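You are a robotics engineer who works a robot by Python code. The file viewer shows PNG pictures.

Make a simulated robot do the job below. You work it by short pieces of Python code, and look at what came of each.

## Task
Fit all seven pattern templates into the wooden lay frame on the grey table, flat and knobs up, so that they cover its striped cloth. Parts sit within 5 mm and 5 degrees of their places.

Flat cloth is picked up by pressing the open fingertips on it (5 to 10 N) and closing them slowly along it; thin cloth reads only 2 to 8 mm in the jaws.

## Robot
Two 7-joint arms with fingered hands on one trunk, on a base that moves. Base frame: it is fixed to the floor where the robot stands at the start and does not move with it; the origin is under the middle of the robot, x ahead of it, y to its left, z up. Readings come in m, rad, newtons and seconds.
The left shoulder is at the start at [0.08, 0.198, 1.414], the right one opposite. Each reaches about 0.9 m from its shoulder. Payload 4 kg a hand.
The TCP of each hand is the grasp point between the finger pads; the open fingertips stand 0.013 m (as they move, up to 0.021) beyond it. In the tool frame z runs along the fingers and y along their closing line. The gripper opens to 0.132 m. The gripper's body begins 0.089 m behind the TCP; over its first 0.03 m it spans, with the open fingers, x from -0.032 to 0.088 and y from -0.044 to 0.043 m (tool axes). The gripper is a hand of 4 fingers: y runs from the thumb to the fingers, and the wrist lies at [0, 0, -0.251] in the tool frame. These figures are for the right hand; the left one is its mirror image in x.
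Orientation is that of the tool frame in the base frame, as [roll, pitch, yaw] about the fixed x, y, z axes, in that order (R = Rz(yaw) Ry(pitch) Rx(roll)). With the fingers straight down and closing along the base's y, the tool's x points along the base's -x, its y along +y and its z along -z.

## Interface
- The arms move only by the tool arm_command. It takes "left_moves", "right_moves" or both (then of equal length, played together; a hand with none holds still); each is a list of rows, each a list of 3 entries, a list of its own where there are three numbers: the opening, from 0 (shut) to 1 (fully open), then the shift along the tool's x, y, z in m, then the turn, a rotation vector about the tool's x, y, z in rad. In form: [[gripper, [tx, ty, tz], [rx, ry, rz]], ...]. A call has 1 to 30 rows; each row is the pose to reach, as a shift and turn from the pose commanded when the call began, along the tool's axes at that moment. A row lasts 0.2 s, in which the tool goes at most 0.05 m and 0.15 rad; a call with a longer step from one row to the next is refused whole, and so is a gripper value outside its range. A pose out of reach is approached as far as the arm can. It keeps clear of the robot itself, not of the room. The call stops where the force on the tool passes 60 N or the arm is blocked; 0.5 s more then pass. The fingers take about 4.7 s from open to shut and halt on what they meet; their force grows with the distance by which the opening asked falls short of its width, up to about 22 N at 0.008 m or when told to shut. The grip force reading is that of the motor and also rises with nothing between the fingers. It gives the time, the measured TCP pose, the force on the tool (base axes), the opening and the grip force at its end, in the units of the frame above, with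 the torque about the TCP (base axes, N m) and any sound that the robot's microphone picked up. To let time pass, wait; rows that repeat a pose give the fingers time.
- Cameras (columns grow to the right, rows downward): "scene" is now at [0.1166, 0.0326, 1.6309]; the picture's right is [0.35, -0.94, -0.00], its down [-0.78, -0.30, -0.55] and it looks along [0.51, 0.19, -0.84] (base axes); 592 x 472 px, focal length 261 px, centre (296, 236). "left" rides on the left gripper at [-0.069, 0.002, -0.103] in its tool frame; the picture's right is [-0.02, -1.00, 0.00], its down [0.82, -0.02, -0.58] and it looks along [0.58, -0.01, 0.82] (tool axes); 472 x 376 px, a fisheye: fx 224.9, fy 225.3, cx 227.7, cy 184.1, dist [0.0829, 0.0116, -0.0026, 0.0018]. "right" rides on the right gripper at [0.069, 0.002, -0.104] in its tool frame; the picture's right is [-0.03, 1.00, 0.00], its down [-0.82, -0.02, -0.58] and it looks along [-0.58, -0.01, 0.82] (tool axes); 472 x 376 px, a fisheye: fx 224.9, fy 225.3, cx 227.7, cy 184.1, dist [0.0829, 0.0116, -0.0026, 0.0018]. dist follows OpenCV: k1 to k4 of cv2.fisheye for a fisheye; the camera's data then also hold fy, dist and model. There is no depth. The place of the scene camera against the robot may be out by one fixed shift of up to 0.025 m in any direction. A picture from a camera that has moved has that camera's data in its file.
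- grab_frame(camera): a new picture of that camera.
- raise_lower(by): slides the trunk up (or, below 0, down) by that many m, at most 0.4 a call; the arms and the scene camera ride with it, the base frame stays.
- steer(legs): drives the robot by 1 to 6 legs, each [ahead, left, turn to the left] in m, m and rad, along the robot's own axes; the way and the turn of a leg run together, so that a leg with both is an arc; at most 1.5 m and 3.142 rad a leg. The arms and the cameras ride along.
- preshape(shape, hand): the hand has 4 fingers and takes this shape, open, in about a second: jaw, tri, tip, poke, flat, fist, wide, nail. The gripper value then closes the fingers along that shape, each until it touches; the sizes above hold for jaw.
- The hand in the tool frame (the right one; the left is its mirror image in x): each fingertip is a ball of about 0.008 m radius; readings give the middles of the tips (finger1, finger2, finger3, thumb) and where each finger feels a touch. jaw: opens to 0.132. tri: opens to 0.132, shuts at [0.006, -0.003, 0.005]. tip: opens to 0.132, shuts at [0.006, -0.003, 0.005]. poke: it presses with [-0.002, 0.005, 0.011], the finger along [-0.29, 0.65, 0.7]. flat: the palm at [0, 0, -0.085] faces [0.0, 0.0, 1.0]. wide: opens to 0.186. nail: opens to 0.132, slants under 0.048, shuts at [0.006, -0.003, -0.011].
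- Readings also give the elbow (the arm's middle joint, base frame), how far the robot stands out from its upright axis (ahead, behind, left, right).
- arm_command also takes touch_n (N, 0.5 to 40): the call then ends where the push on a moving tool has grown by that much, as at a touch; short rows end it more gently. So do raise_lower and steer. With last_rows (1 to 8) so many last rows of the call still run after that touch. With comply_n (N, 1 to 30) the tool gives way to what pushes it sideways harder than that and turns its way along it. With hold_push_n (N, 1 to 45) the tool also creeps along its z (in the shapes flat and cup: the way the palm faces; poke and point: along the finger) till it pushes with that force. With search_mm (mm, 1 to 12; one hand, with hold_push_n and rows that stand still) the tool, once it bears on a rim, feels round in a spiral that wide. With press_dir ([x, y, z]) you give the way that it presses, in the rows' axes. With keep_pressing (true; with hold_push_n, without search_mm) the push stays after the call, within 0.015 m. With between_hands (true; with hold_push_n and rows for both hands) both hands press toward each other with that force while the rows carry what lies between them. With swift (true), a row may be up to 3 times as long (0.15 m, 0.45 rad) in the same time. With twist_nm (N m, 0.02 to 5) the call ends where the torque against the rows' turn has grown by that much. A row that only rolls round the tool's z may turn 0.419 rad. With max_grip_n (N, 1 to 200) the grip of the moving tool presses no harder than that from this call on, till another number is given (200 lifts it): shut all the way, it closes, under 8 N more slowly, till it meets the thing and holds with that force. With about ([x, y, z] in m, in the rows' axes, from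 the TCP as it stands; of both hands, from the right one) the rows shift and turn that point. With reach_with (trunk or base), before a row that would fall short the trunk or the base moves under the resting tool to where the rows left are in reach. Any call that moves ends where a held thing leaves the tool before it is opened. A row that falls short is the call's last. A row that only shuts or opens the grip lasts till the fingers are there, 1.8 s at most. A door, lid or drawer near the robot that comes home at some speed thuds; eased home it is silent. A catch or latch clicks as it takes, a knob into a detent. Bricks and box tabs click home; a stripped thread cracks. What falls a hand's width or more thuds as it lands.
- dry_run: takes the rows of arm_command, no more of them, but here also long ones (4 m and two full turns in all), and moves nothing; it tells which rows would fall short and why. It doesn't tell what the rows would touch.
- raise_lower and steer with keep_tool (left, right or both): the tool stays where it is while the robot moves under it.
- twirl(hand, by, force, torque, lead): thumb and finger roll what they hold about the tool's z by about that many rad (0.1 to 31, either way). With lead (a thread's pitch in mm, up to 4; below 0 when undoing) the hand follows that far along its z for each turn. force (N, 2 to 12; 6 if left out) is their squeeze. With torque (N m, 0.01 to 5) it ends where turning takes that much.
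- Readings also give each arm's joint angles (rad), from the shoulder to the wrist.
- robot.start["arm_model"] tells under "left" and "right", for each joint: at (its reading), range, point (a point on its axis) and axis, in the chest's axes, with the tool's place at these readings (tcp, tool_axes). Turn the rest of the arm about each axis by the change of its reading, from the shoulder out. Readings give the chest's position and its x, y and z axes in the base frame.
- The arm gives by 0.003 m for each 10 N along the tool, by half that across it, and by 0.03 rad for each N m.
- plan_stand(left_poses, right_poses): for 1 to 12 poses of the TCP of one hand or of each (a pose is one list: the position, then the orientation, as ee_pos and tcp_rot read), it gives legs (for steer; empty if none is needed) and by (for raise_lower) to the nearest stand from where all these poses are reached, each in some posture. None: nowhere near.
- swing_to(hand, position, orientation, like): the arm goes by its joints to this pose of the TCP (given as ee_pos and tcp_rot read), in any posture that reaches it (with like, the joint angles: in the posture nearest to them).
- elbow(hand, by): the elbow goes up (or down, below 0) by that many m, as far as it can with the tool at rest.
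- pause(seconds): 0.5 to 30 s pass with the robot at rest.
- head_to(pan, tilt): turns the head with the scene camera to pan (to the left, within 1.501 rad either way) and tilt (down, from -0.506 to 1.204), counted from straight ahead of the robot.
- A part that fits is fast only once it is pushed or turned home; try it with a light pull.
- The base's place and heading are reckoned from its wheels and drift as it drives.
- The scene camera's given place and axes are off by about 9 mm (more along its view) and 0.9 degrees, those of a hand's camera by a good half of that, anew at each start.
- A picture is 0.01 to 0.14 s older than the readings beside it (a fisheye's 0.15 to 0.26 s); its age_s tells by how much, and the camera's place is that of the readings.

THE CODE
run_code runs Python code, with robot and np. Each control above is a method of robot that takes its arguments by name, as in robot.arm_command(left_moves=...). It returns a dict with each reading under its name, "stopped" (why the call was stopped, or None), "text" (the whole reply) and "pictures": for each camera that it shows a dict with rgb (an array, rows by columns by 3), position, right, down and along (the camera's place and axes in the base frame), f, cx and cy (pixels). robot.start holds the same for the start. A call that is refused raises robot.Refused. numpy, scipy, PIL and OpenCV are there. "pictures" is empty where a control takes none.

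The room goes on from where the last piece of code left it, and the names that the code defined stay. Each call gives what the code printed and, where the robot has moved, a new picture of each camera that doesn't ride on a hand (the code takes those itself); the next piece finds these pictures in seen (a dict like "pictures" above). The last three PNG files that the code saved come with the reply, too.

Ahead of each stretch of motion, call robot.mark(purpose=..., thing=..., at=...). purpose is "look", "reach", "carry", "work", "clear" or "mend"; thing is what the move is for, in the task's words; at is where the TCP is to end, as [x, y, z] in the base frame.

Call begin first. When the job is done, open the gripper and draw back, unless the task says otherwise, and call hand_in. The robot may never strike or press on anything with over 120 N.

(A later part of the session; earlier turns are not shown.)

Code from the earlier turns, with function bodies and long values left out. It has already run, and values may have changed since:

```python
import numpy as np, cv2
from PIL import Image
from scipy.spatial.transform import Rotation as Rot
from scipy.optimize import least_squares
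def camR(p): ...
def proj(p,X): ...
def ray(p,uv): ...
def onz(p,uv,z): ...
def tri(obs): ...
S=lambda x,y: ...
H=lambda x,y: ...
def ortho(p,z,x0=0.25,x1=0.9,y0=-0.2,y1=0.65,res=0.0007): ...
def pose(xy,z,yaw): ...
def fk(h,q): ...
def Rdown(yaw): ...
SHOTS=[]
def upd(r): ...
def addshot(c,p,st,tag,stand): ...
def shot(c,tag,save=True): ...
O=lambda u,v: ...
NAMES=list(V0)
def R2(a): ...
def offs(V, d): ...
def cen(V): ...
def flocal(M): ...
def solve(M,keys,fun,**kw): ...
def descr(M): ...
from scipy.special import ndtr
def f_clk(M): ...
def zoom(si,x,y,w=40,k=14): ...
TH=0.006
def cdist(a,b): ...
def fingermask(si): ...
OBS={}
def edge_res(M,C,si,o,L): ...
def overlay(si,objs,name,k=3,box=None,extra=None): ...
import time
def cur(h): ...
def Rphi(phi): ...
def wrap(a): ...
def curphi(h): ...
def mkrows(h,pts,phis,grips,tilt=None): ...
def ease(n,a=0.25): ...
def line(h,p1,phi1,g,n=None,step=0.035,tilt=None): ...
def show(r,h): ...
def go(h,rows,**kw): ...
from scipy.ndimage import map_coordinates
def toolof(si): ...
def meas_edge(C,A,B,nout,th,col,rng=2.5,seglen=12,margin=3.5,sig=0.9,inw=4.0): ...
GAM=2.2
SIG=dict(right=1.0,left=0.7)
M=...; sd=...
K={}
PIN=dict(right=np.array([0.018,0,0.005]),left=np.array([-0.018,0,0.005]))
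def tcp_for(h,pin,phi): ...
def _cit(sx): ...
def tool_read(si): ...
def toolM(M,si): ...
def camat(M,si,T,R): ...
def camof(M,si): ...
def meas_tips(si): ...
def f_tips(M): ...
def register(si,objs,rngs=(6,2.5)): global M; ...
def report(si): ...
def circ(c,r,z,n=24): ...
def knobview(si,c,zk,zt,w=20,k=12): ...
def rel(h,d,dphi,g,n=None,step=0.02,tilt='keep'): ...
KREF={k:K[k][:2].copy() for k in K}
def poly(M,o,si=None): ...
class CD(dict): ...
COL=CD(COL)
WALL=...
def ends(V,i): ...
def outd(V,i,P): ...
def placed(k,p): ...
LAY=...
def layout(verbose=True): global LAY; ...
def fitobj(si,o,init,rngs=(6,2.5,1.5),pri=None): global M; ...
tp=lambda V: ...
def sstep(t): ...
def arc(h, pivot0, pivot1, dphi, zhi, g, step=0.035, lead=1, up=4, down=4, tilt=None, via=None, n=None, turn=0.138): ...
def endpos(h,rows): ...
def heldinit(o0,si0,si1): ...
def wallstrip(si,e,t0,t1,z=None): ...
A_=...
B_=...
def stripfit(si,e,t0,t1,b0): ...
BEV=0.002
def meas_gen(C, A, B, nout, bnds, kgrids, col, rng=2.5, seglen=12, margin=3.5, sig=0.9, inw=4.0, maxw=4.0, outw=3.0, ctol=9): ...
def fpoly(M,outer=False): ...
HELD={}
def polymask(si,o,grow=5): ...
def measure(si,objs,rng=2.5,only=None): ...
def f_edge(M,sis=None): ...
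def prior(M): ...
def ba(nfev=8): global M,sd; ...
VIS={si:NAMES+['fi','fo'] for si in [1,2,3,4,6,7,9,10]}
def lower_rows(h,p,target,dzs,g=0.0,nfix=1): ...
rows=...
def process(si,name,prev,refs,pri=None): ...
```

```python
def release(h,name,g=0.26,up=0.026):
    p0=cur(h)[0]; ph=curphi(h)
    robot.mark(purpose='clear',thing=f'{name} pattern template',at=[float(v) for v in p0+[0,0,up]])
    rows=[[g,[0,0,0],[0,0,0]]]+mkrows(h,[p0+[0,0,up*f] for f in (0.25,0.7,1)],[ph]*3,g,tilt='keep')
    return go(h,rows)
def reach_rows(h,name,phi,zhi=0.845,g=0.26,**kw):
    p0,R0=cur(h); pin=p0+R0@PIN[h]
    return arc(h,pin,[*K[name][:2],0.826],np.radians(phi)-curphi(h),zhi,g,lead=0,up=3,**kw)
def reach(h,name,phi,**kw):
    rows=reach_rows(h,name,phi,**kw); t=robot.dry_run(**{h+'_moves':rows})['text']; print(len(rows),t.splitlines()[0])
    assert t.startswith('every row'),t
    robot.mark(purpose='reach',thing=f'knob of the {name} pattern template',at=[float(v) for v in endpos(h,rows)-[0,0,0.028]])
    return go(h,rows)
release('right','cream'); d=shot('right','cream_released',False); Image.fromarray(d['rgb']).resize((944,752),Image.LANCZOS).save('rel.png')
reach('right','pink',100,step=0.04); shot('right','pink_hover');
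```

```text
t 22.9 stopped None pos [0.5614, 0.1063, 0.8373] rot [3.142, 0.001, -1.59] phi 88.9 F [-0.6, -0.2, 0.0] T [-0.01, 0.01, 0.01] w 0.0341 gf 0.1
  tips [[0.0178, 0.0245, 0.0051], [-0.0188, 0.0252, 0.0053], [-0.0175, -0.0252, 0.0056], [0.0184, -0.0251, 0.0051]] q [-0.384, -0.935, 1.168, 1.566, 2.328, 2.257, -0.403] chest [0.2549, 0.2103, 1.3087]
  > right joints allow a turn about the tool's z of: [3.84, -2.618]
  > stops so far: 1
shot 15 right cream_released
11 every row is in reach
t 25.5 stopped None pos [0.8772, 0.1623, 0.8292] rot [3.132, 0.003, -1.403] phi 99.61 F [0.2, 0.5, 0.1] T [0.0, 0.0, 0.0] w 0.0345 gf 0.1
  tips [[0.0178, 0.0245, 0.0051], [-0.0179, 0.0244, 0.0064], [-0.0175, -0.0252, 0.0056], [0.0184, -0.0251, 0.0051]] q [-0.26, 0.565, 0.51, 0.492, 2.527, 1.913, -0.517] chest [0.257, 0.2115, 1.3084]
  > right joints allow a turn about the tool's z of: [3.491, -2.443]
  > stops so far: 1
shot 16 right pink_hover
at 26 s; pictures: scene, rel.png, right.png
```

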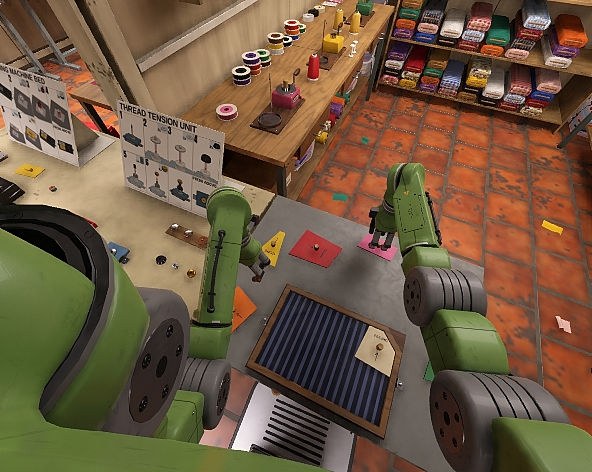

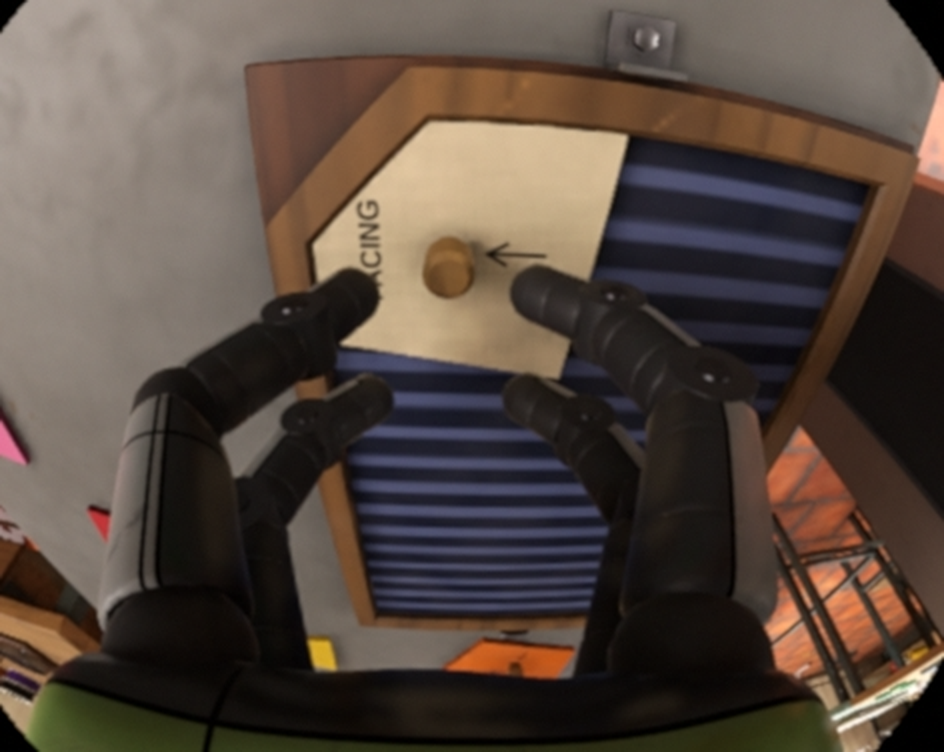

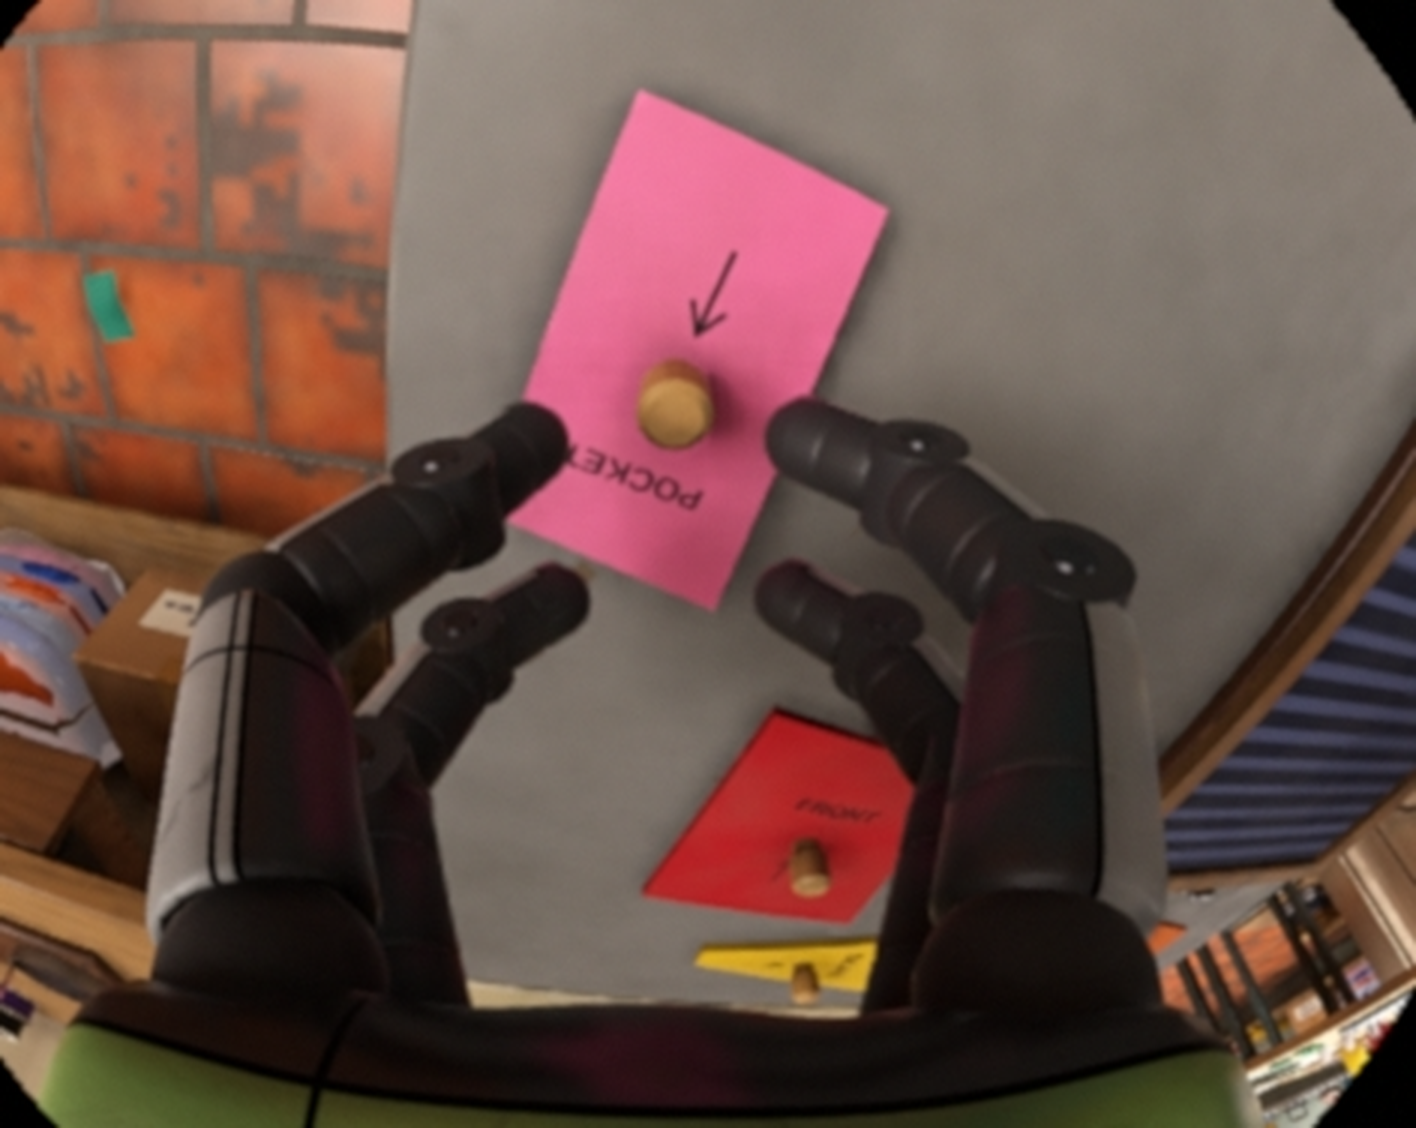

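```python
_geo=fingermask
def imgmask(si):
    SHOTS[si].pop('fm',None); g=_geo(si).copy(); rgb=cv2.GaussianBlur(SHOTS[si]['rgb'],(0,0),0.8).astype(int)
    dk=((rgb.max(2)<68)&(g>0)).astype(np.uint8)
    dk=cv2.morphologyEx(dk,cv2.MORPH_OPEN,cv2.getStructuringElement(cv2.MORPH_ELLIPSE,(7,7)))
    dk=cv2.morphologyEx(dk,cv2.MORPH_CLOSE,cv2.getStructuringElement(cv2.MORPH_ELLIPSE,(9,9)))
    dk=cv2.dilate(dk,cv2.getStructuringElement(cv2.MORPH_ELLIPSE,(13,13)))
    m=g.copy(); m[:225]=(dk&cv2.dilate(g,np.ones((5,5),np.uint8)))[:225]; return m
FM={('right',True):imgmask(11),('right',False):imgmask(12)}
def fingermask(si):
    p=SHOTS[si]; h=p['cam']; w=p['st'][h+'_grip_width']
    if w<0.04 and (h,w>0.02) in FM: return FM[(h,w>0.02)]
    return _geo(si)
_mg=meas_gen
def meas_gen(C,A,B,nout,bnds,kgrids,col,**kw):
    kw.setdefault('seglen',8); return _mg(C,A,B,nout,bnds,kgrids,col,**kw)
def fitknob(si,c0,zt):
    C=camof(M,si); lab=cv2.cvtColor(SHOTS[si]['rgb'],cv2.COLOR_RGB2LAB).astype(float); c=np.array(c0[:2],float)
    def score(c):
        pts=proj(C,np.r_[circ(c,0.008,zt+0.018,40),circ(c,0.008,zt+0.008,40),circ(c,0.0062,zt+0.02,40)]).astype(np.float32)
        hl=cv2.convexHull(pts)[:,0].astype(float); hl=np.r_[hl,hl[:1]]; sl=np.r_[0,np.cumsum(np.linalg.norm(np.diff(hl,axis=0),axis=1))]
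        ss=np.linspace(0,sl[-1],60,endpoint=False); Q=np.c_[np.interp(ss,sl,hl[:,0]),np.interp(ss,sl,hl[:,1])]
        t=np.roll(Q,-1,0)-np.roll(Q,1,0); n=np.c_[t[:,1],-t[:,0]]; n/=np.linalg.norm(n,axis=1)[:,None]
        g=lambda X:np.stack([map_coordinates(lab[...,k],[X[:,1],X[:,0]],order=1) for k in range(3)],1)
        return np.mean(np.linalg.norm((g(Q+0.8*n)-g(Q-0.8*n))*[0.5,1,1],axis=1)**0.7)
    for rr,st_ in ((0.005,0.0007),(0.0007,0.00015)):
        G=[c+[a,b] for a in np.arange(-rr,rr+1e-9,st_) for b in np.arange(-rr,rr+1e-9,st_)]; c=G[int(np.argmax([score(x) for x in G]))]
    return c
def knobview(si,c,zt,w=22,k=12):
    C=camof(M,si); u=np.round(proj(C,[c[0],c[1],zt+0.012])).astype(int)
    im=np.array(Image.fromarray(SHOTS[si]['rgb']).crop((u[0]-w,u[1]-w,u[0]+w,u[1]+w)).resize((2*w*k,2*w*k),Image.BICUBIC))
    for r_,z in ((0.006,zt+0.02),(0.008,zt+0.018),(0.008,zt+0.008)):
        cv2.polylines(im,[np.round((proj(C,circ(c,r_,z))-u+w+.5)*k).astype(np.int32)],True,(0,255,255),1,cv2.LINE_AA)
    return im
M['zp']=np.array([0.792]); IN=[]
def after_release(si,name,prev,refs):
    M.setdefault(f's{si}',np.zeros(6)); o=name+'@in'; p=M[f'P_{name}@{prev}']; M['P_'+o]=np.array([p[0],p[1],p[5]])
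    old=list(IN); IN.append(o); SHOTS[si]['inframe']=list(IN)
    register(si,refs+old,rngs=(4,1.8)); fitobj(si,o,M['P_'+o],rngs=(3,1.5)); VIS[si]=refs+list(IN)
def instate():
    for o in IN:
        p=M['P_'+o]; L=LAY[o[:-3]]; print('  ',o,'off mm',((p[:2]-L[:2])*1000).round(2),'deg',round(np.degrees(wrap(p[2]-L[2])),2))
def hover_proc(si,name,refs):
    h=SHOTS[si]['cam']; SHOTS[si]['inframe']=list(IN); VIS[si]=[name]+refs; register(si,VIS[si],rngs=(7,3)); meas_tips(si); ba(5)
    measure(si,VIS[si],rng=2.5); ba(5); report(si)
    c=fitknob(si,K[name],M['zt'][0]); print('knob',c,'was',K[name]); K[name][:2]=c; KREF[name]=c.copy(); layout(False); instate()
    Image.fromarray(knobview(si,c,M['zt'][0])).save('knob.png')
    T,R=toolM(M,si); d=np.r_[c,M['zt'][0]+0.013]-(T+R@PIN[h]); print('descent',d,'gaps',LAY['g']*1000); return d
after_release(15,'cream',14,['fi','fo','orange','pink','red'])
print(fitknob(11,K['cream'],M['zt'][0]))
D=hover_proc(16,'pink',['red','yellow','fo'])
K['red'][:2]=fitknob(16,K['red'],M['zt'][0]); K['teal'][:2]=fitknob(12,K['teal'],M['zt'][0]); print(K['red'],K['teal'])
descr(M); overlay(16,VIS[16],'a.png')
```

```text
15 fi e0:n4 w1.1 -1.22/0.29 | e2:n8 w0.0 +0.96/0.16 | e3:n9 w3.4 +0.37/0.22 | e4:n5 w2.4 +0.87/0.27 |
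   15 fo e0:n4 w0.3 -0.41/0.33 | e1:n7 w0.0 -0.09/0.07 | e2:n16 w4.4 +0.41/0.24 | e3:n7 w0.0 +0.56/0.15 | e4:n5 w0.0 +0.24/0.11 |
   15 orange e0:n1 w2.6 -0.04/0.00 | e1:n5 w3.1 -0.12/0.06 | e2:n1 w0.0 +0.22/0.00 | e3:n2 w0.0 -0.84/0.58 |
   15 pink e2:n1 w3.9 +0.17/0.00 | e3:n1 w0.0 +0.27/0.00 |
   15 red e0:n1 w0.0 +0.28/0.00 | e1:n1 w3.8 +0.07/0.00 |
   pose corr [ 0.0003  0.0008 -0.0034  0.0025  0.0003  0.0017]
cream@in pos [0.561 0.091] ang [97.57] sd [0.06 0.04] [0.08] n 41
[0.7378 0.1202]
   16 pink e0:n13 w0.0 -0.10/0.07 | e1:n11 w0.0 +0.05/0.05 | e2:n12 w0.0 -0.22/0.18 | e3:n8 w0.0 +0.16/0.07 |
   16 red e0:n8 w2.7 -0.23/0.10 | e1:n3 w3.9 +0.33/0.03 | e2:n3 w0.0 -0.19/0.33 | e3:n8 w0.0 -0.04/0.08 |
   16 yellow e1:n7 w3.4 +0.18/0.11 | e3:n4 w0.0 +0.16/0.10 |
   16 fo e0:n7 w12.8 -0.24/0.08 |
   pose corr [-0.0019 -0.0002  0.0006 -0.0001  0.0011 -0.0011]
BA rms 0.653 1533 tips 0.52
   fpose [ 0.5117  0.2116 -0.0704] [0.0004 0.0003 0.0014]
   fdim [0.2125 0.3225 0.0414 0.0415 0.0148] [0.0005 0.0004 0.0003 0.0002 0.0001]
   zt [0.7853] [0.0005]
   zf [0.7943] [0.0005]
   zp [0.7925] [0.0006]
   c_left [-0.0063 -0.0003  0.0006 -0.0003 -0.0042 -0.0075] [0.0003 0.0003 0.0005 0.0018 0.0015 0.0014]
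   c_right [ 0.0027 -0.0013 -0.0019  0.0005  0.0035 -0.0057] [0.0002 0.0002 0.0004 0.0008 0.001  0.0011]
BA rms 0.645 1534 tips 0.52
   fpose [ 0.5116  0.2115 -0.0703] [0.0004 0.0003 0.0014]
   fdim [0.2127 0.3228 0.0415 0.0415 0.0148] [0.0005 0.0004 0.0003 0.0002 0.0001]
   zt [0.7853] [0.0005]
   zf [0.7943] [0.0005]
   zp [0.7928] [0.0006]
   c_left [-0.0063 -0.0002  0.0004 -0.0004 -0.0043 -0.0081] [0.0003 0.0003 0.0005 0.0018 0.0015 0.0014]
   c_right [ 0.0025 -0.0013 -0.0021 -0.0001  0.0041 -0.006 ] [0.0002 0.0002 0.0004 0.0008 0.001  0.0011]
   16 pink e0:n13 w0.0 -0.01/0.05 | e1:n11 w0.0 -0.00/0.04 | e2:n12 w0.0 -0.03/0.03 | e3:n8 w0.0 +0.01/0.06 |
   16 red e0:n8 w2.7 -0.09/0.07 | e1:n3 w3.9 +0.16/0.04 | e2:n3 w0.0 -0.23/0.34 | e3:n8 w0.0 -0.01/0.04 |
   16 yellow e1:n7 w3.4 +0.11/0.10 | e3:n4 w0.0 +0.17/0.11 |
   16 fo e0:n7 w12.8 -0.17/0.08 | e4:n1 w0.0 -1.13/0.00 |
   pose corr [-0.0015 -0.0002  0.0006 -0.0004  0.0003 -0.0015]
knob [0.876  0.1468] was [0.877  0.1455 0.8052]
   cream@in off mm [-0.6  -0.48] deg 0.17
descent [-0.002   0.0033 -0.0259] gaps [1.266  1.6156]
[0.7929 0.3378 0.8052] [ 0.8012 -0.0513  0.8052]
red cen [0.7941 0.3397] sides [139.2  89.3 132.5 113.8] ang [ 89.9  84.3 106.5  79.3]
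pink cen [0.8761 0.1483] sides [107.   56.8 114.4  69. ] ang [95.6 90.  95.9 78.5]
cream cen [0.7423 0.1264] sides [92.8 39.3 56.2 61.3 94.6] ang [ 86.4  99.3 135.  135.2  84.1]
teal cen [ 0.7995 -0.0553] sides [114.8 125.9 127.4  74.9] ang [101.5  83.9  72.1 102.5]
green cen [ 0.5933 -0.0826] sides [ 69.  110.6  83.9 129.2] ang [ 95.7  90.1 102.3  71.9]
yellow cen [0.7429 0.4745] sides [ 18.5 133.9  83.9 131.9] ang [100.3 108.1  73.6  78. ]
orange cen [0.5183 0.4967] sides [ 92.2  94.6  83.4 126.4] ang [ 80.8  93.4 107.9  77.9]
at 26 s; pictures: knob.png, a.png
```

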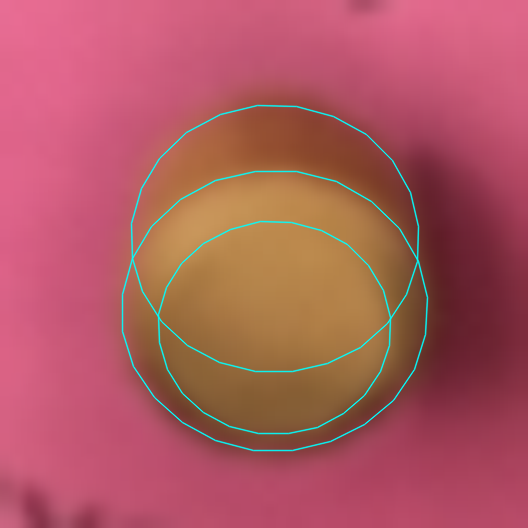

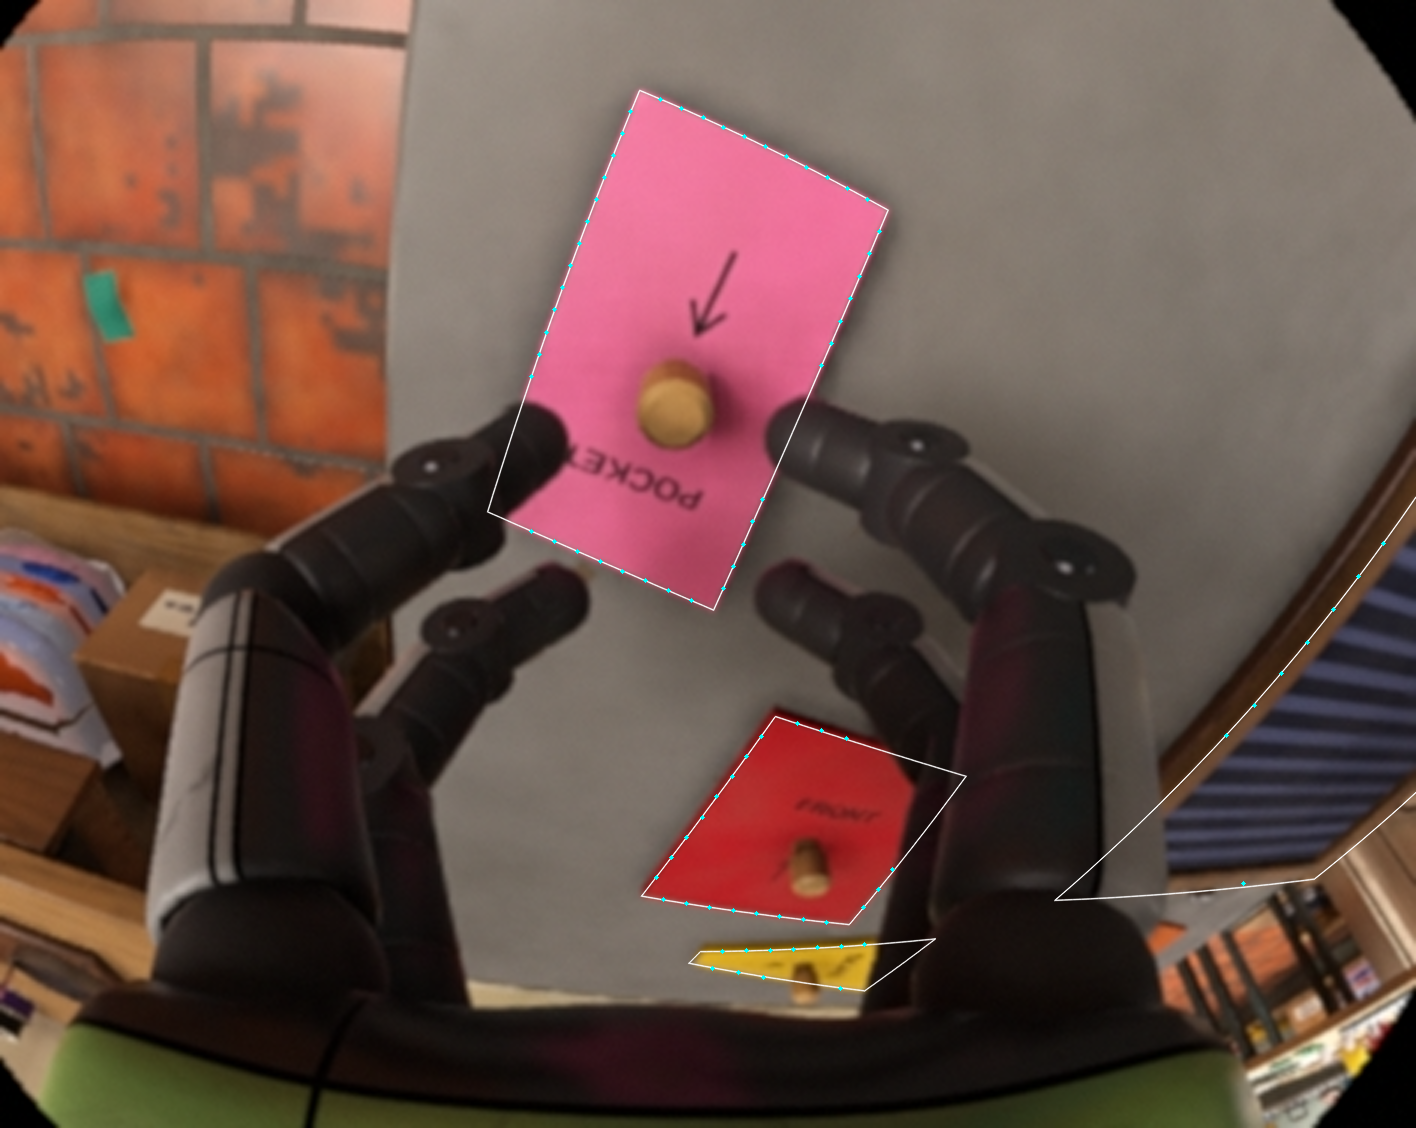

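```python
LOOSE={15,16}
def prior(M):
    r=[M['c_left']/np.r_[[.004]*3,[.007]*3],M['c_right']/np.r_[[.004]*3,[.007]*3],M['stand']/[.008,.008,.012],[(M['fdim'][4]-0.0152)/0.0002]]
    r+=[M[k]/np.r_[[.0006]*3,[.0015]*3]/(4 if int(k[1:]) in LOOSE else 1) for k in M if k[0]=='s' and k[1:].isdigit()]
    if 'stand2' in M: r.append(M['stand2']/[.008,.008,.012])
    return r
shot('right','pink_hover2',False)
D=hover_proc(17,'pink',['red','yellow','fo'])
def grasp(h,name,D):
    assert np.linalg.norm(D[:2])<0.012 and -0.036<D[2]<-0.018
    p0=cur(h)[0]; ph=curphi(h)
    rows=mkrows(h,[p0+np.r_[D[:2]*a,D[2]*b] for a,b in ((0.4,0.17),(0.85,0.5),(1,0.83),(1,1))],[ph]*4,0.23,tilt='keep'); rows+=[[0.0,rows[-1][1],rows[-1][2]]]
    t=robot.dry_run(**{h+'_moves':rows})['text']; assert t.startswith('every row'),t
    go(h,rows,max_grip_n=12); time.sleep(0.4); shot(h,name+'_grip'); return len(SHOTS)-1
def grip_proc(si,name,refs):
    SHOTS[si]['inframe']=list(IN); VIS[si]=refs; register(si,refs,rngs=(5,2)); o=f'{name}@{si}'
    p=fitobj(si,o,[*KREF[name],M['zt'][0],0,0,0],pri=[.01,.01,.002,.02,.02,.1]); HELD[si]=o; T,R=toolM(M,si); print('knob in tool',R.T@(p[:3]-T)); return p
si=grasp('right','pink',D); grip_proc(si,'pink',['red','yellow','fo']);
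```

```text
shot 17 right pink_hover2
   17 pink e0:n13 w0.0 -0.01/0.07 | e1:n11 w0.0 -0.00/0.05 | e2:n12 w0.0 -0.03/0.04 | e3:n8 w0.0 +0.02/0.05 |
   17 red e0:n8 w2.7 -0.06/0.06 | e1:n3 w3.9 +0.19/0.03 | e2:n2 w0.0 -0.03/0.02 | e3:n8 w0.0 -0.01/0.09 |
   17 yellow e1:n6 w3.4 +0.13/0.07 | e3:n4 w0.0 +0.16/0.15 |
   17 fo e0:n7 w12.8 -0.09/0.10 |
   pose corr [-0.0015 -0.0002  0.0005 -0.0005  0.0001 -0.0016]
BA rms 0.613 1657 tips 0.55
   fpose [ 0.5117  0.2115 -0.07  ] [0.0004 0.0003 0.0014]
   fdim [0.2126 0.3228 0.0415 0.0415 0.0148] [0.0005 0.0004 0.0003 0.0002 0.0001]
   zt [0.7852] [0.0005]
   zf [0.7942] [0.0005]
   zp [0.7926] [0.0006]
   c_left [-0.0063 -0.0001  0.0003 -0.0002 -0.0043 -0.0082] [0.0003 0.0003 0.0005 0.0018 0.0015 0.0014]
   c_right [ 0.0025 -0.0013 -0.0021  0.0002  0.0039 -0.0061] [0.0002 0.0002 0.0004 0.0008 0.001  0.0011]
BA rms 0.613 1658 tips 0.55
   fpose [ 0.5117  0.2115 -0.07  ] [0.0004 0.0003 0.0014]
   fdim [0.2127 0.3229 0.0415 0.0415 0.0148] [0.0005 0.0004 0.0003 0.0002 0.0001]
   zt [0.7852] [0.0005]
   zf [0.7942] [0.0005]
   zp [0.7926] [0.0006]
   c_left [-0.0063 -0.0001  0.0003 -0.0002 -0.0043 -0.0083] [0.0003 0.0003 0.0005 0.0018 0.0015 0.0014]
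   c_right [ 0.0025 -0.0013 -0.0021  0.0002  0.004  -0.006 ] [0.0002 0.0002 0.0004 0.0008 0.001  0.0011]
   17 pink e0:n13 w0.0 -0.01/0.06 | e1:n11 w0.0 -0.01/0.05 | e2:n12 w0.0 -0.02/0.04 | e3:n8 w0.0 +0.01/0.04 |
   17 red e0:n8 w2.7 -0.04/0.05 | e1:n3 w3.9 +0.14/0.04 | e2:n2 w0.0 -0.02/0.03 | e3:n8 w0.0 -0.00/0.05 |
   17 yellow e1:n6 w3.4 +0.09/0.07 | e3:n4 w0.0 +0.11/0.11 |
   17 fo e0:n7 w12.8 -0.11/0.09 | e4:n1 w0.0 -0.78/0.00 |
   pose corr [-0.0014 -0.0001  0.0004 -0.0002  0.0002 -0.0016]
knob [0.876  0.1469] was [0.876  0.1468 0.8052]
   cream@in off mm [-0.58 -0.38] deg 0.21
descent [-0.002   0.0034 -0.0259] gaps [1.1953 1.64  ]
t 28.5 stopped None pos [0.8749, 0.1668, 0.8027] rot [3.138, 0.001, -1.405] phi 99.5 F [-0.2, 0.7, 0.4] T [-0.01, -0.01, 0.0] w 0.0073 gf 11.8
  tips [[0.0184, 0.0135, 0.0052], [-0.0179, 0.0059, 0.0044], [-0.0178, -0.0056, 0.0036], [0.0184, -0.0114, 0.0051]] q [-0.269, 0.597, 0.422, 0.483, 2.573, 1.82, -0.463] chest [0.257, 0.2114, 1.3084]
  > right_touch: [[0.0193, 0.0091, 0.0056], -, -, [0.019, -0.0062, 0.0047]]
  > right joints allow a turn about the tool's z of: [3.491, -2.618]
  > stops so far: 1
shot 18 right pink_grip
   18 red e0:n8 w3.3 +0.05/0.09 | e3:n7 w0.0 +0.17/0.13 |
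   18 yellow e1:n5 w3.6 -0.16/0.09 | e3:n4 w0.0 -1.35/0.48 |
   18 fo e0:n5 w13.7 -0.23/0.02 | e4:n1 w0.0 -2.19/0.00 |
   pose corr [-0.0001 -0.0001 -0.0005  0.0033 -0.0003 -0.0007]
pink@18 pos [0.8763 0.1471 0.785 ] ang [-0.2   0.21 -0.23] sd [0.09 0.05 0.35] [0.32 1.01 0.05] n 38
knob in tool [0.0191 0.001  0.0167]
at 29 s; pictures: scene, knob.png, right.png
```

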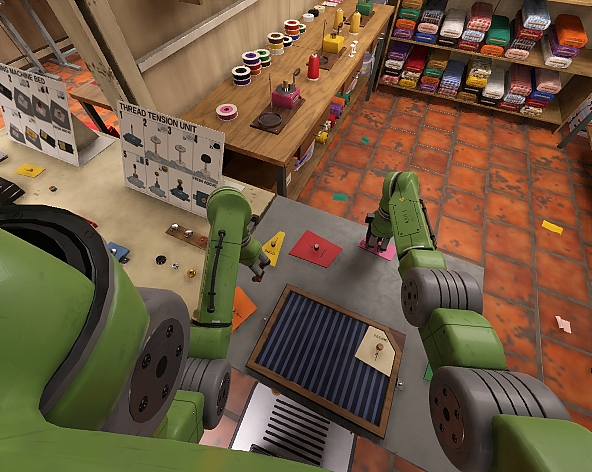

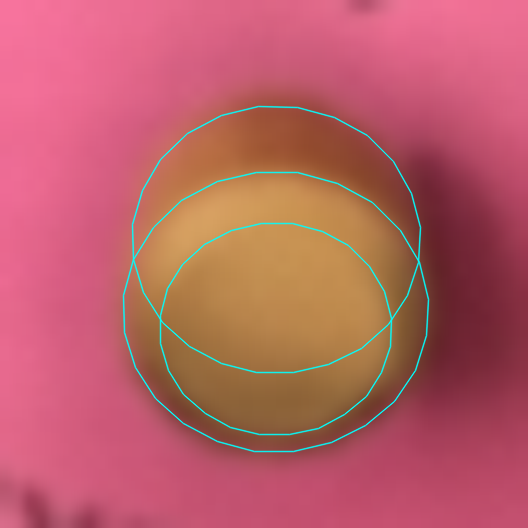

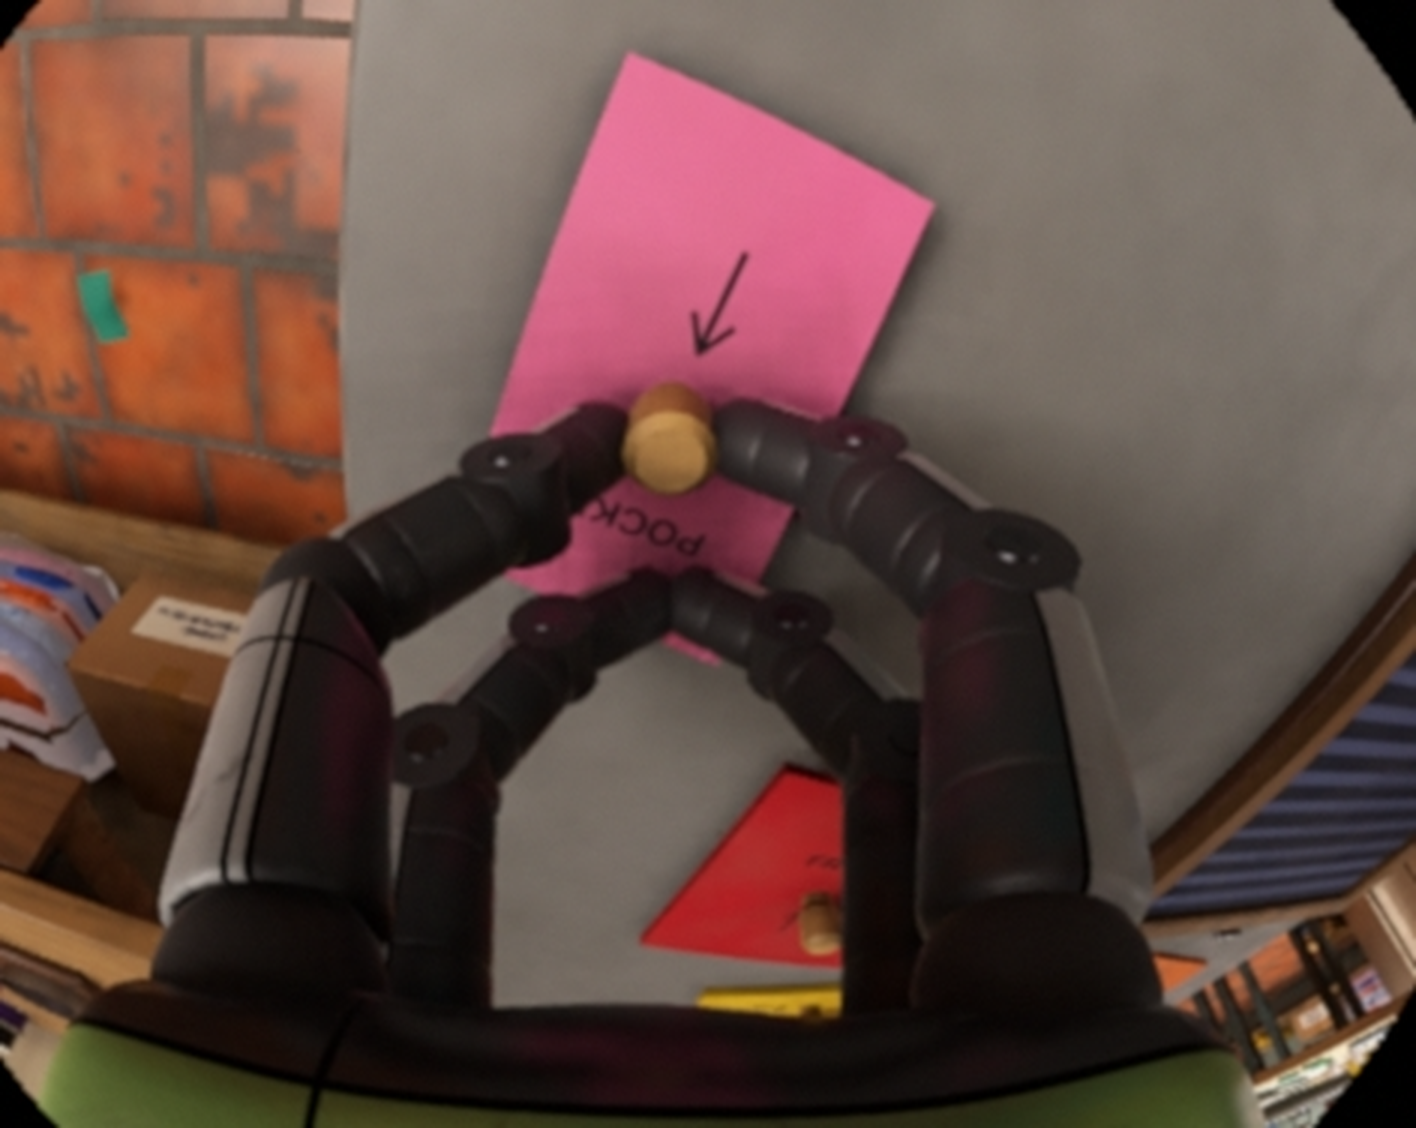

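```python
def clearance(h,rows,o):
    p0,R0=cur(h); Pn=poly(M,o); name=o.split('@')[0]; worst=(1,None)
    kn=[(q,np.r_[M['P_'+q][:2],M['zp'][0]+0.02]) for q in IN]+[(k,np.r_[K[k][:2],M['zt'][0]+0.02]) for k in NAMES if k+'@in' not in IN and k!=name]
    A=np.array([np.zeros(6)]+[r[1]+r[2] for r in rows])
    for t in np.arange(0,len(rows),0.2):
        a=A[int(t)]+(t%1)*(A[int(t)+1]-A[int(t)]); W=(Pn-p0)@R0@Rot.from_rotvec(a[3:]).as_matrix().T@R0.T+p0+R0@a[:3]
        for q,X in kn:
            dh=-cv2.pointPolygonTest((W[:,:2]*1000).astype(np.float32),tuple(X[:2]*1000),True)/1000-0.008
            c=max(dh,W[:,2].min()-TH-X[2])
            if c<worst[0]: worst=(round(c,4),q,round(t,1))
    return worst
def carry(h,name,si,zhi=0.838,dphi=None,zend=0.806,**kw):
    o=f'{name}@{si}'; p=M['P_'+o]; L=LAY[name]
    rows=arc(h,p[:3],[L[0],L[1],zend],L[2]-p[5] if dphi is None else dphi,zhi,0.0,**kw)
    t=robot.dry_run(**{h+'_moves':rows})['text']; cl=clearance(h,rows,o); print(len(rows),t.splitlines()[0],'clearance',cl)
    assert t.startswith('every row') and cl[0]>0.01,t
    robot.mark(purpose='carry',thing=f'{name} pattern template into the lay frame',at=[float(v) for v in endpos(h,rows)-[0,0,zend-M['zp'][0]]])
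    r=go(h,rows); time.sleep(0.4); shot(h,name+'_over',False); return len(SHOTS)-1,r
PRI=[.005,.005,.002,.04,.04,.1]
s2,r=carry('right','pink',si)
SHOTS[s2]['inframe']=list(IN); process(s2,'pink',si,['fi','fo']+IN+['green','teal','red'],pri=PRI);
```

```text
17 every row is in reach clearance (np.float64(0.0097), 'cream@in', np.float64(14.4))
Traceback (most recent call last):
  File "code27", line 21, in <module>
    s2,r=carry('right','pink',si)
         ~~~~~^^^^^^^^^^^^^^^^^^^
  File "code27", line 17, in carry
    assert t.startswith('every row') and cl[0]>0.01,t
           ^^^^^^^^^^^^^^^^^^^^^^^^^^^^^^^^^^^^^^^^
AssertionError: every row is in reach
right fingertips at the last pose, as now bent (base frame): [[0.45, 0.096, 0.819], [0.487, 0.1, 0.82], [0.491, 0.091, 0.82], [0.46, 0.072, 0.819]]
at 29 s; pictures: scene
```

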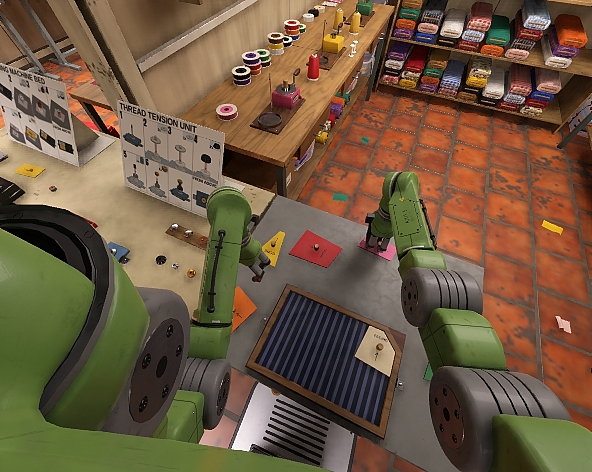

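```python
def arc(h,pivot0,pivot1,dphi,zhi,g,step=0.035,lead=1,up=4,down=4,tilt=None,via=None,n=None,turn=0.138,tail=0):
    p0=cur(h)[0]; ph0=curphi(h); pivot0=np.asarray(pivot0,float); pivot1=np.asarray(pivot1,float); off=p0-pivot0
    n=n or int(max(4,np.ceil(1.25*max(np.linalg.norm((pivot1-pivot0)[:2])/step,abs(dphi)/turn))))
    e=np.r_[np.zeros(lead),ease(n,0.2),np.ones(tail)]; N=len(e); i=np.arange(1,N+1)
    z=pivot0[2]+(zhi-pivot0[2])*sstep(i/up)+(pivot1[2]-zhi)*sstep((i-(N-down))/down)
    xy=pivot0[:2]+e[:,None]*(pivot1-pivot0)[:2]
    if via is not None: xy=xy+4*(e*(1-e))[:,None]*np.asarray(via)
    pts=[np.r_[xy[j]+R2(e[j]*dphi)@off[:2],z[j]+off[2]] for j in range(N)]
    return mkrows(h,pts,ph0+e*dphi,g,tilt)
s2,r=carry('right','pink',si,tail=1,step=0.032)
SHOTS[s2]['inframe']=list(IN); process(s2,'pink',si,['fi','fo']+IN+['green','teal','red'],pri=PRI);
```

```text
19 every row is in reach clearance (np.float64(0.0171), 'cream@in', np.float64(15.4))
t 32.8 stopped None pos [0.4725, 0.0889, 0.8245] rot [-3.141, -0.002, -2.772] phi 21.18 F [-0.6, -0.1, 0.4] T [0.0, -0.02, 0.02] w 0.0073 gf 11.8
  tips [[0.0184, 0.0135, 0.0052], [-0.0179, 0.0059, 0.0044], [-0.0178, -0.0056, 0.0036], [0.0184, -0.0114, 0.0051]] q [-0.501, -0.974, 0.696, 2.082, 2.318, 2.272, 0.885] chest [0.2548, 0.2112, 1.306]
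  > right_touch: [[0.0194, 0.0087, 0.0051], -, -, [0.0189, -0.0069, 0.0048]]
  > right joints allow a turn about the tool's z of: [2.269, -4.014]
  > stops so far: 1
shot 19 right pink_over
pink@19 pos [0.454  0.0826 0.8069] ang [  0.84   0.2  -78.37] sd [0.04 0.23 0.95] [1.99 0.78 0.1 ] n 33
   19 pink@19 e0:n16 w0.0 +0.26/0.08 | e1:n13 w0.0 +1.62/0.05 | e2:n4 w0.0 -0.37/0.05 |
   19 fi e3:n10 w0.3 +0.57/0.12 | e4:n4 w3.0 +0.74/0.57 |
   19 fo e0:n6 w0.0 -0.09/0.11 | e2:n9 w3.1 +0.28/0.19 | e3:n13 w2.8 +0.27/0.12 | e4:n2 w0.0 -0.03/0.01 |
   19 cream@in e0:n6 w0.0 +0.09/0.06 | e1:n3 w0.0 +0.14/0.02 | e3:n2 w0.0 -0.14/0.03 |
   19 green e2:n2 w4.1 +0.40/0.00 |
   19 teal e1:n2 w0.0 -0.20/0.03 | e2:n1 w3.7 +0.18/0.00 |
   19 red e1:n3 w3.0 +0.00/0.02 |
   pose corr [-0.0009 -0.0001 -0.0002 -0.0013 -0.002   0.001 ]
pink@19 pos [0.4531 0.0824 0.8064] ang [  1.54   0.22 -78.33] sd [0.04 0.23 0.86] [2.   0.72 0.1 ] n 33
off target mm [-0.27 -4.18] deg 0.52 knob in tool [0.0193 0.0009 0.0173]
at 33 s; pictures: scene, right_fit.png
```

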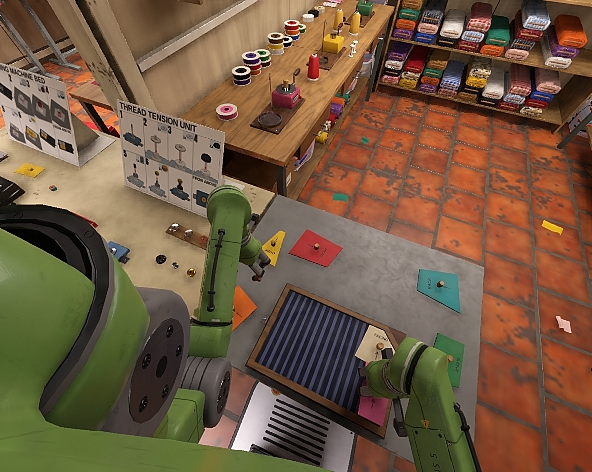

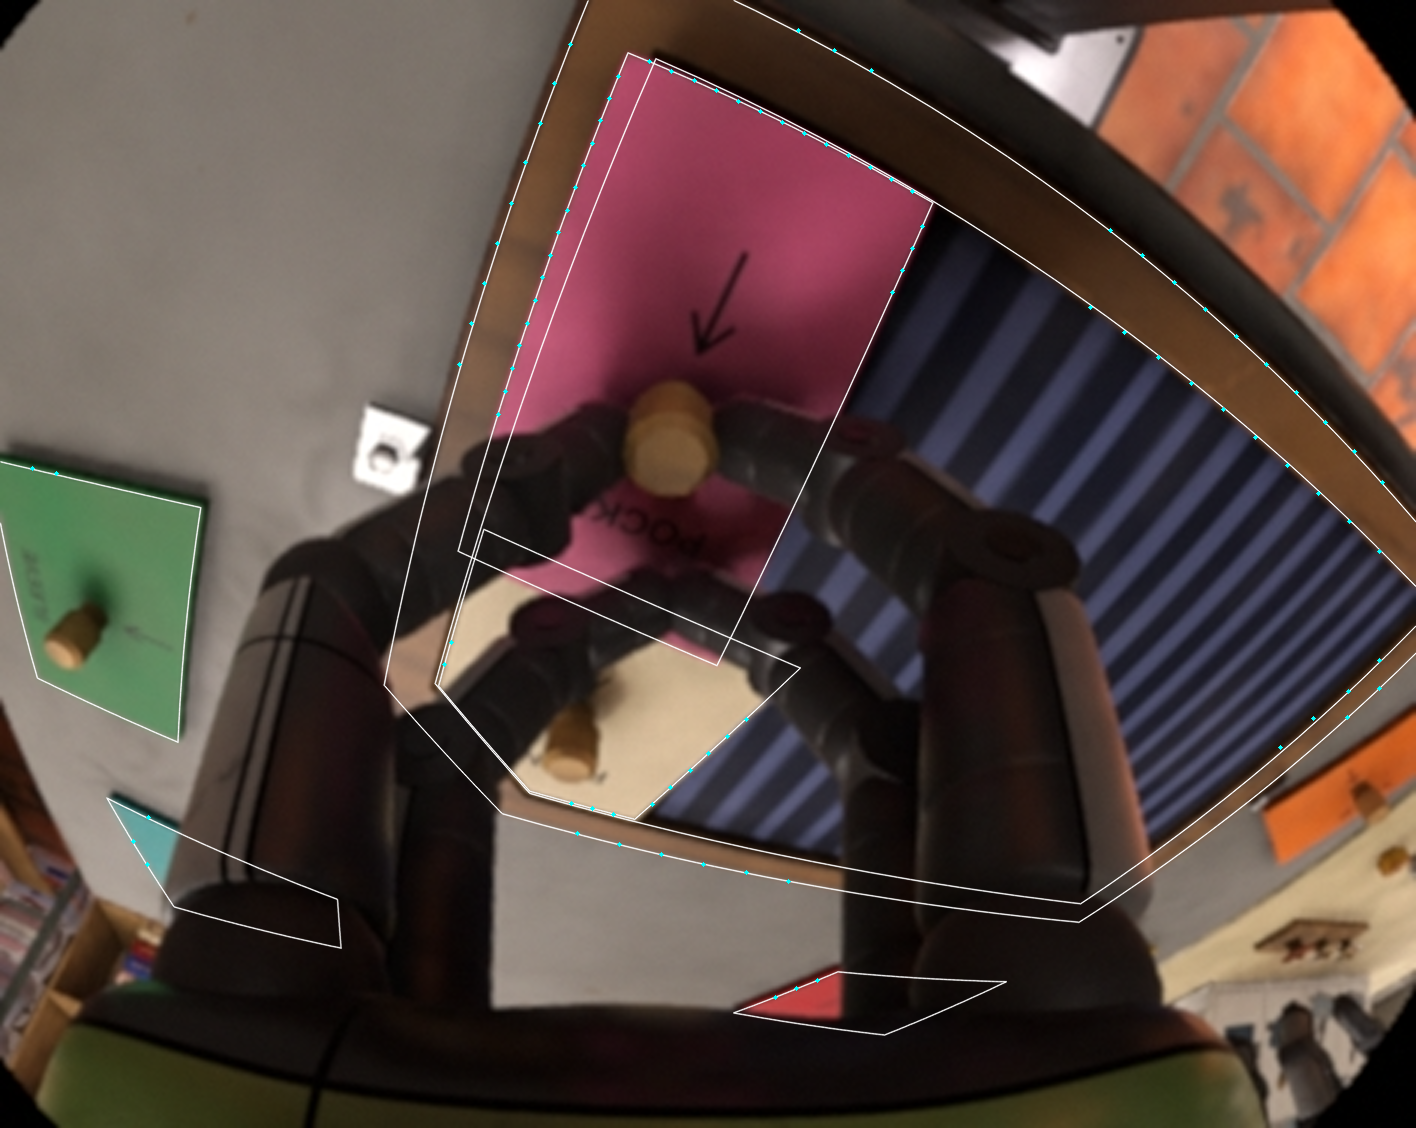

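```python
def gapsto(name,p):
    V=placed(name,p); F=fpoly(M); out={}
    for k,i,w in WALL:
        if k==name: out[f'wall{w}']=(-outd(F,w,ends(V,i))*1000).round(1).tolist()
    for o in IN:
        if o==name+'@in': continue
        W=poly(M,o)[:,:2]; g=max([outd(W,i,V).min() for i in range(len(W))]+[outd(V,i,W).min() for i in range(len(V))])
        if g<0.008: out[o[:-3]]=round(float(g*1000),1)
    return out
def lower(h,name,si,tgt,extra=0.004):
    p=M[f'P_{name}@{si}']; dz=p[2]-M['zp'][0]; print('gaps at aim',gapsto(name,tgt),'dz',dz)
    dzs=[0.001,0.003,0.006,0.009]+list(np.arange(0.011,dz+extra+1e-4,0.001))
    r=go(h,lower_rows(h,p,tgt,dzs,nfix=2),touch_n=3); time.sleep(0.3); shot(h,name+'_down',False); s_=len(SHOTS)-1; SHOTS[s_]['inframe']=list(IN); return s_
s3=lower('right','pink',s2,LAY['pink']+[-0.0002,0,0])
p=process(s3,'pink',s2,['fi','fo']+IN+['green','teal'],pri=[.005,.005,.001,.015,.015,.1]); print(gapsto('pink',p[[0,1,5]]))
Image.fromarray(SHOTS[s3]['rgb']).resize((944,752),Image.LANCZOS).save('a.png')
```

```text
gaps at aim {'wall2': [1.2, 1.2], 'wall3': [1.2, 1.2], 'cream': 1.5} dz 0.013802008579180791
correction mm [0.07 4.18] deg -0.52
t 35.4 stopped stopped in row 11 (right hand): the force on the tool changed by as much as was asked; the commanded pose now lies on the row's line, as far along as the tool got pos [0.4723, 0.0932, 0.8104] rot [-3.138, -0.003, -2.778] phi 20.83 F [-0.2, 0.8, 0.9] T [-0.02, 0.06, 0.0] w 0.0077 gf 12.3
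  tips [[0.0184, 0.0135, 0.0052], [-0.0179, 0.0059, 0.0044], [-0.0178, -0.0056, 0.0036], [0.0184, -0.0114, 0.0051]] q [-0.522, -0.935, 0.649, 2.061, 2.349, 2.222, 0.948] chest [0.2547, 0.2111, 1.306]
  > right_touch: [[0.0191, 0.0097, 0.0056], -, -, [0.0192, -0.0071, 0.0044]]
  > right joints allow a turn about the tool's z of: [2.094, -4.014]
  > stops so far: 1
  > stopped in row 11 (right hand): the force on the tool changed by as much as was asked; the commanded pose now lies on the row's line, as far along as the tool got
shot 20 right pink_down
pink@20 pos [0.4536 0.0867 0.7946] ang [  0.59  -1.69 -78.64] sd [0.03 0.13 0.39] [1.06 0.17 0.07] n 33
   20 pink@20 e0:n15 w0.0 -1.08/0.04 | e1:n13 w0.0 +0.91/0.09 | e2:n3 w0.0 +0.07/0.12 | e3:n2 w0.0 -1.48/0.04 |
   20 fi e3:n11 w0.4 +0.52/0.15 | e4:n5 w3.1 +0.52/0.37 |
   20 fo e0:n7 w0.0 -0.08/0.07 | e2:n10 w2.7 +0.07/0.18 | e3:n13 w3.0 +0.36/0.06 | e4:n3 w0.0 -0.22/0.33 |
   20 cream@in e0:n8 w0.0 +0.05/0.08 | e1:n3 w0.0 +0.09/0.06 | e3:n2 w0.0 +0.07/0.03 |
   20 teal e1:n2 w0.0 -0.14/0.03 | e2:n1 w3.9 +0.16/0.00 |
   pose corr [-0.0005  0.0005 -0.0011  0.002  -0.0015  0.0007]
pink@20 pos [0.4532 0.0873 0.7938] ang [ -0.21  -1.87 -78.57] sd [0.03 0.1  0.34] [0.93 0.14 0.06] n 34
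off target mm [-0.26  0.65] deg 0.29 knob in tool [0.0192 0.0012 0.0151]
{'wall2': [2.1, 1.5], 'wall3': [1.3, 1.0], 'cream': 1.6}
at 35 s; pictures: scene, right_fit.png, a.png
```

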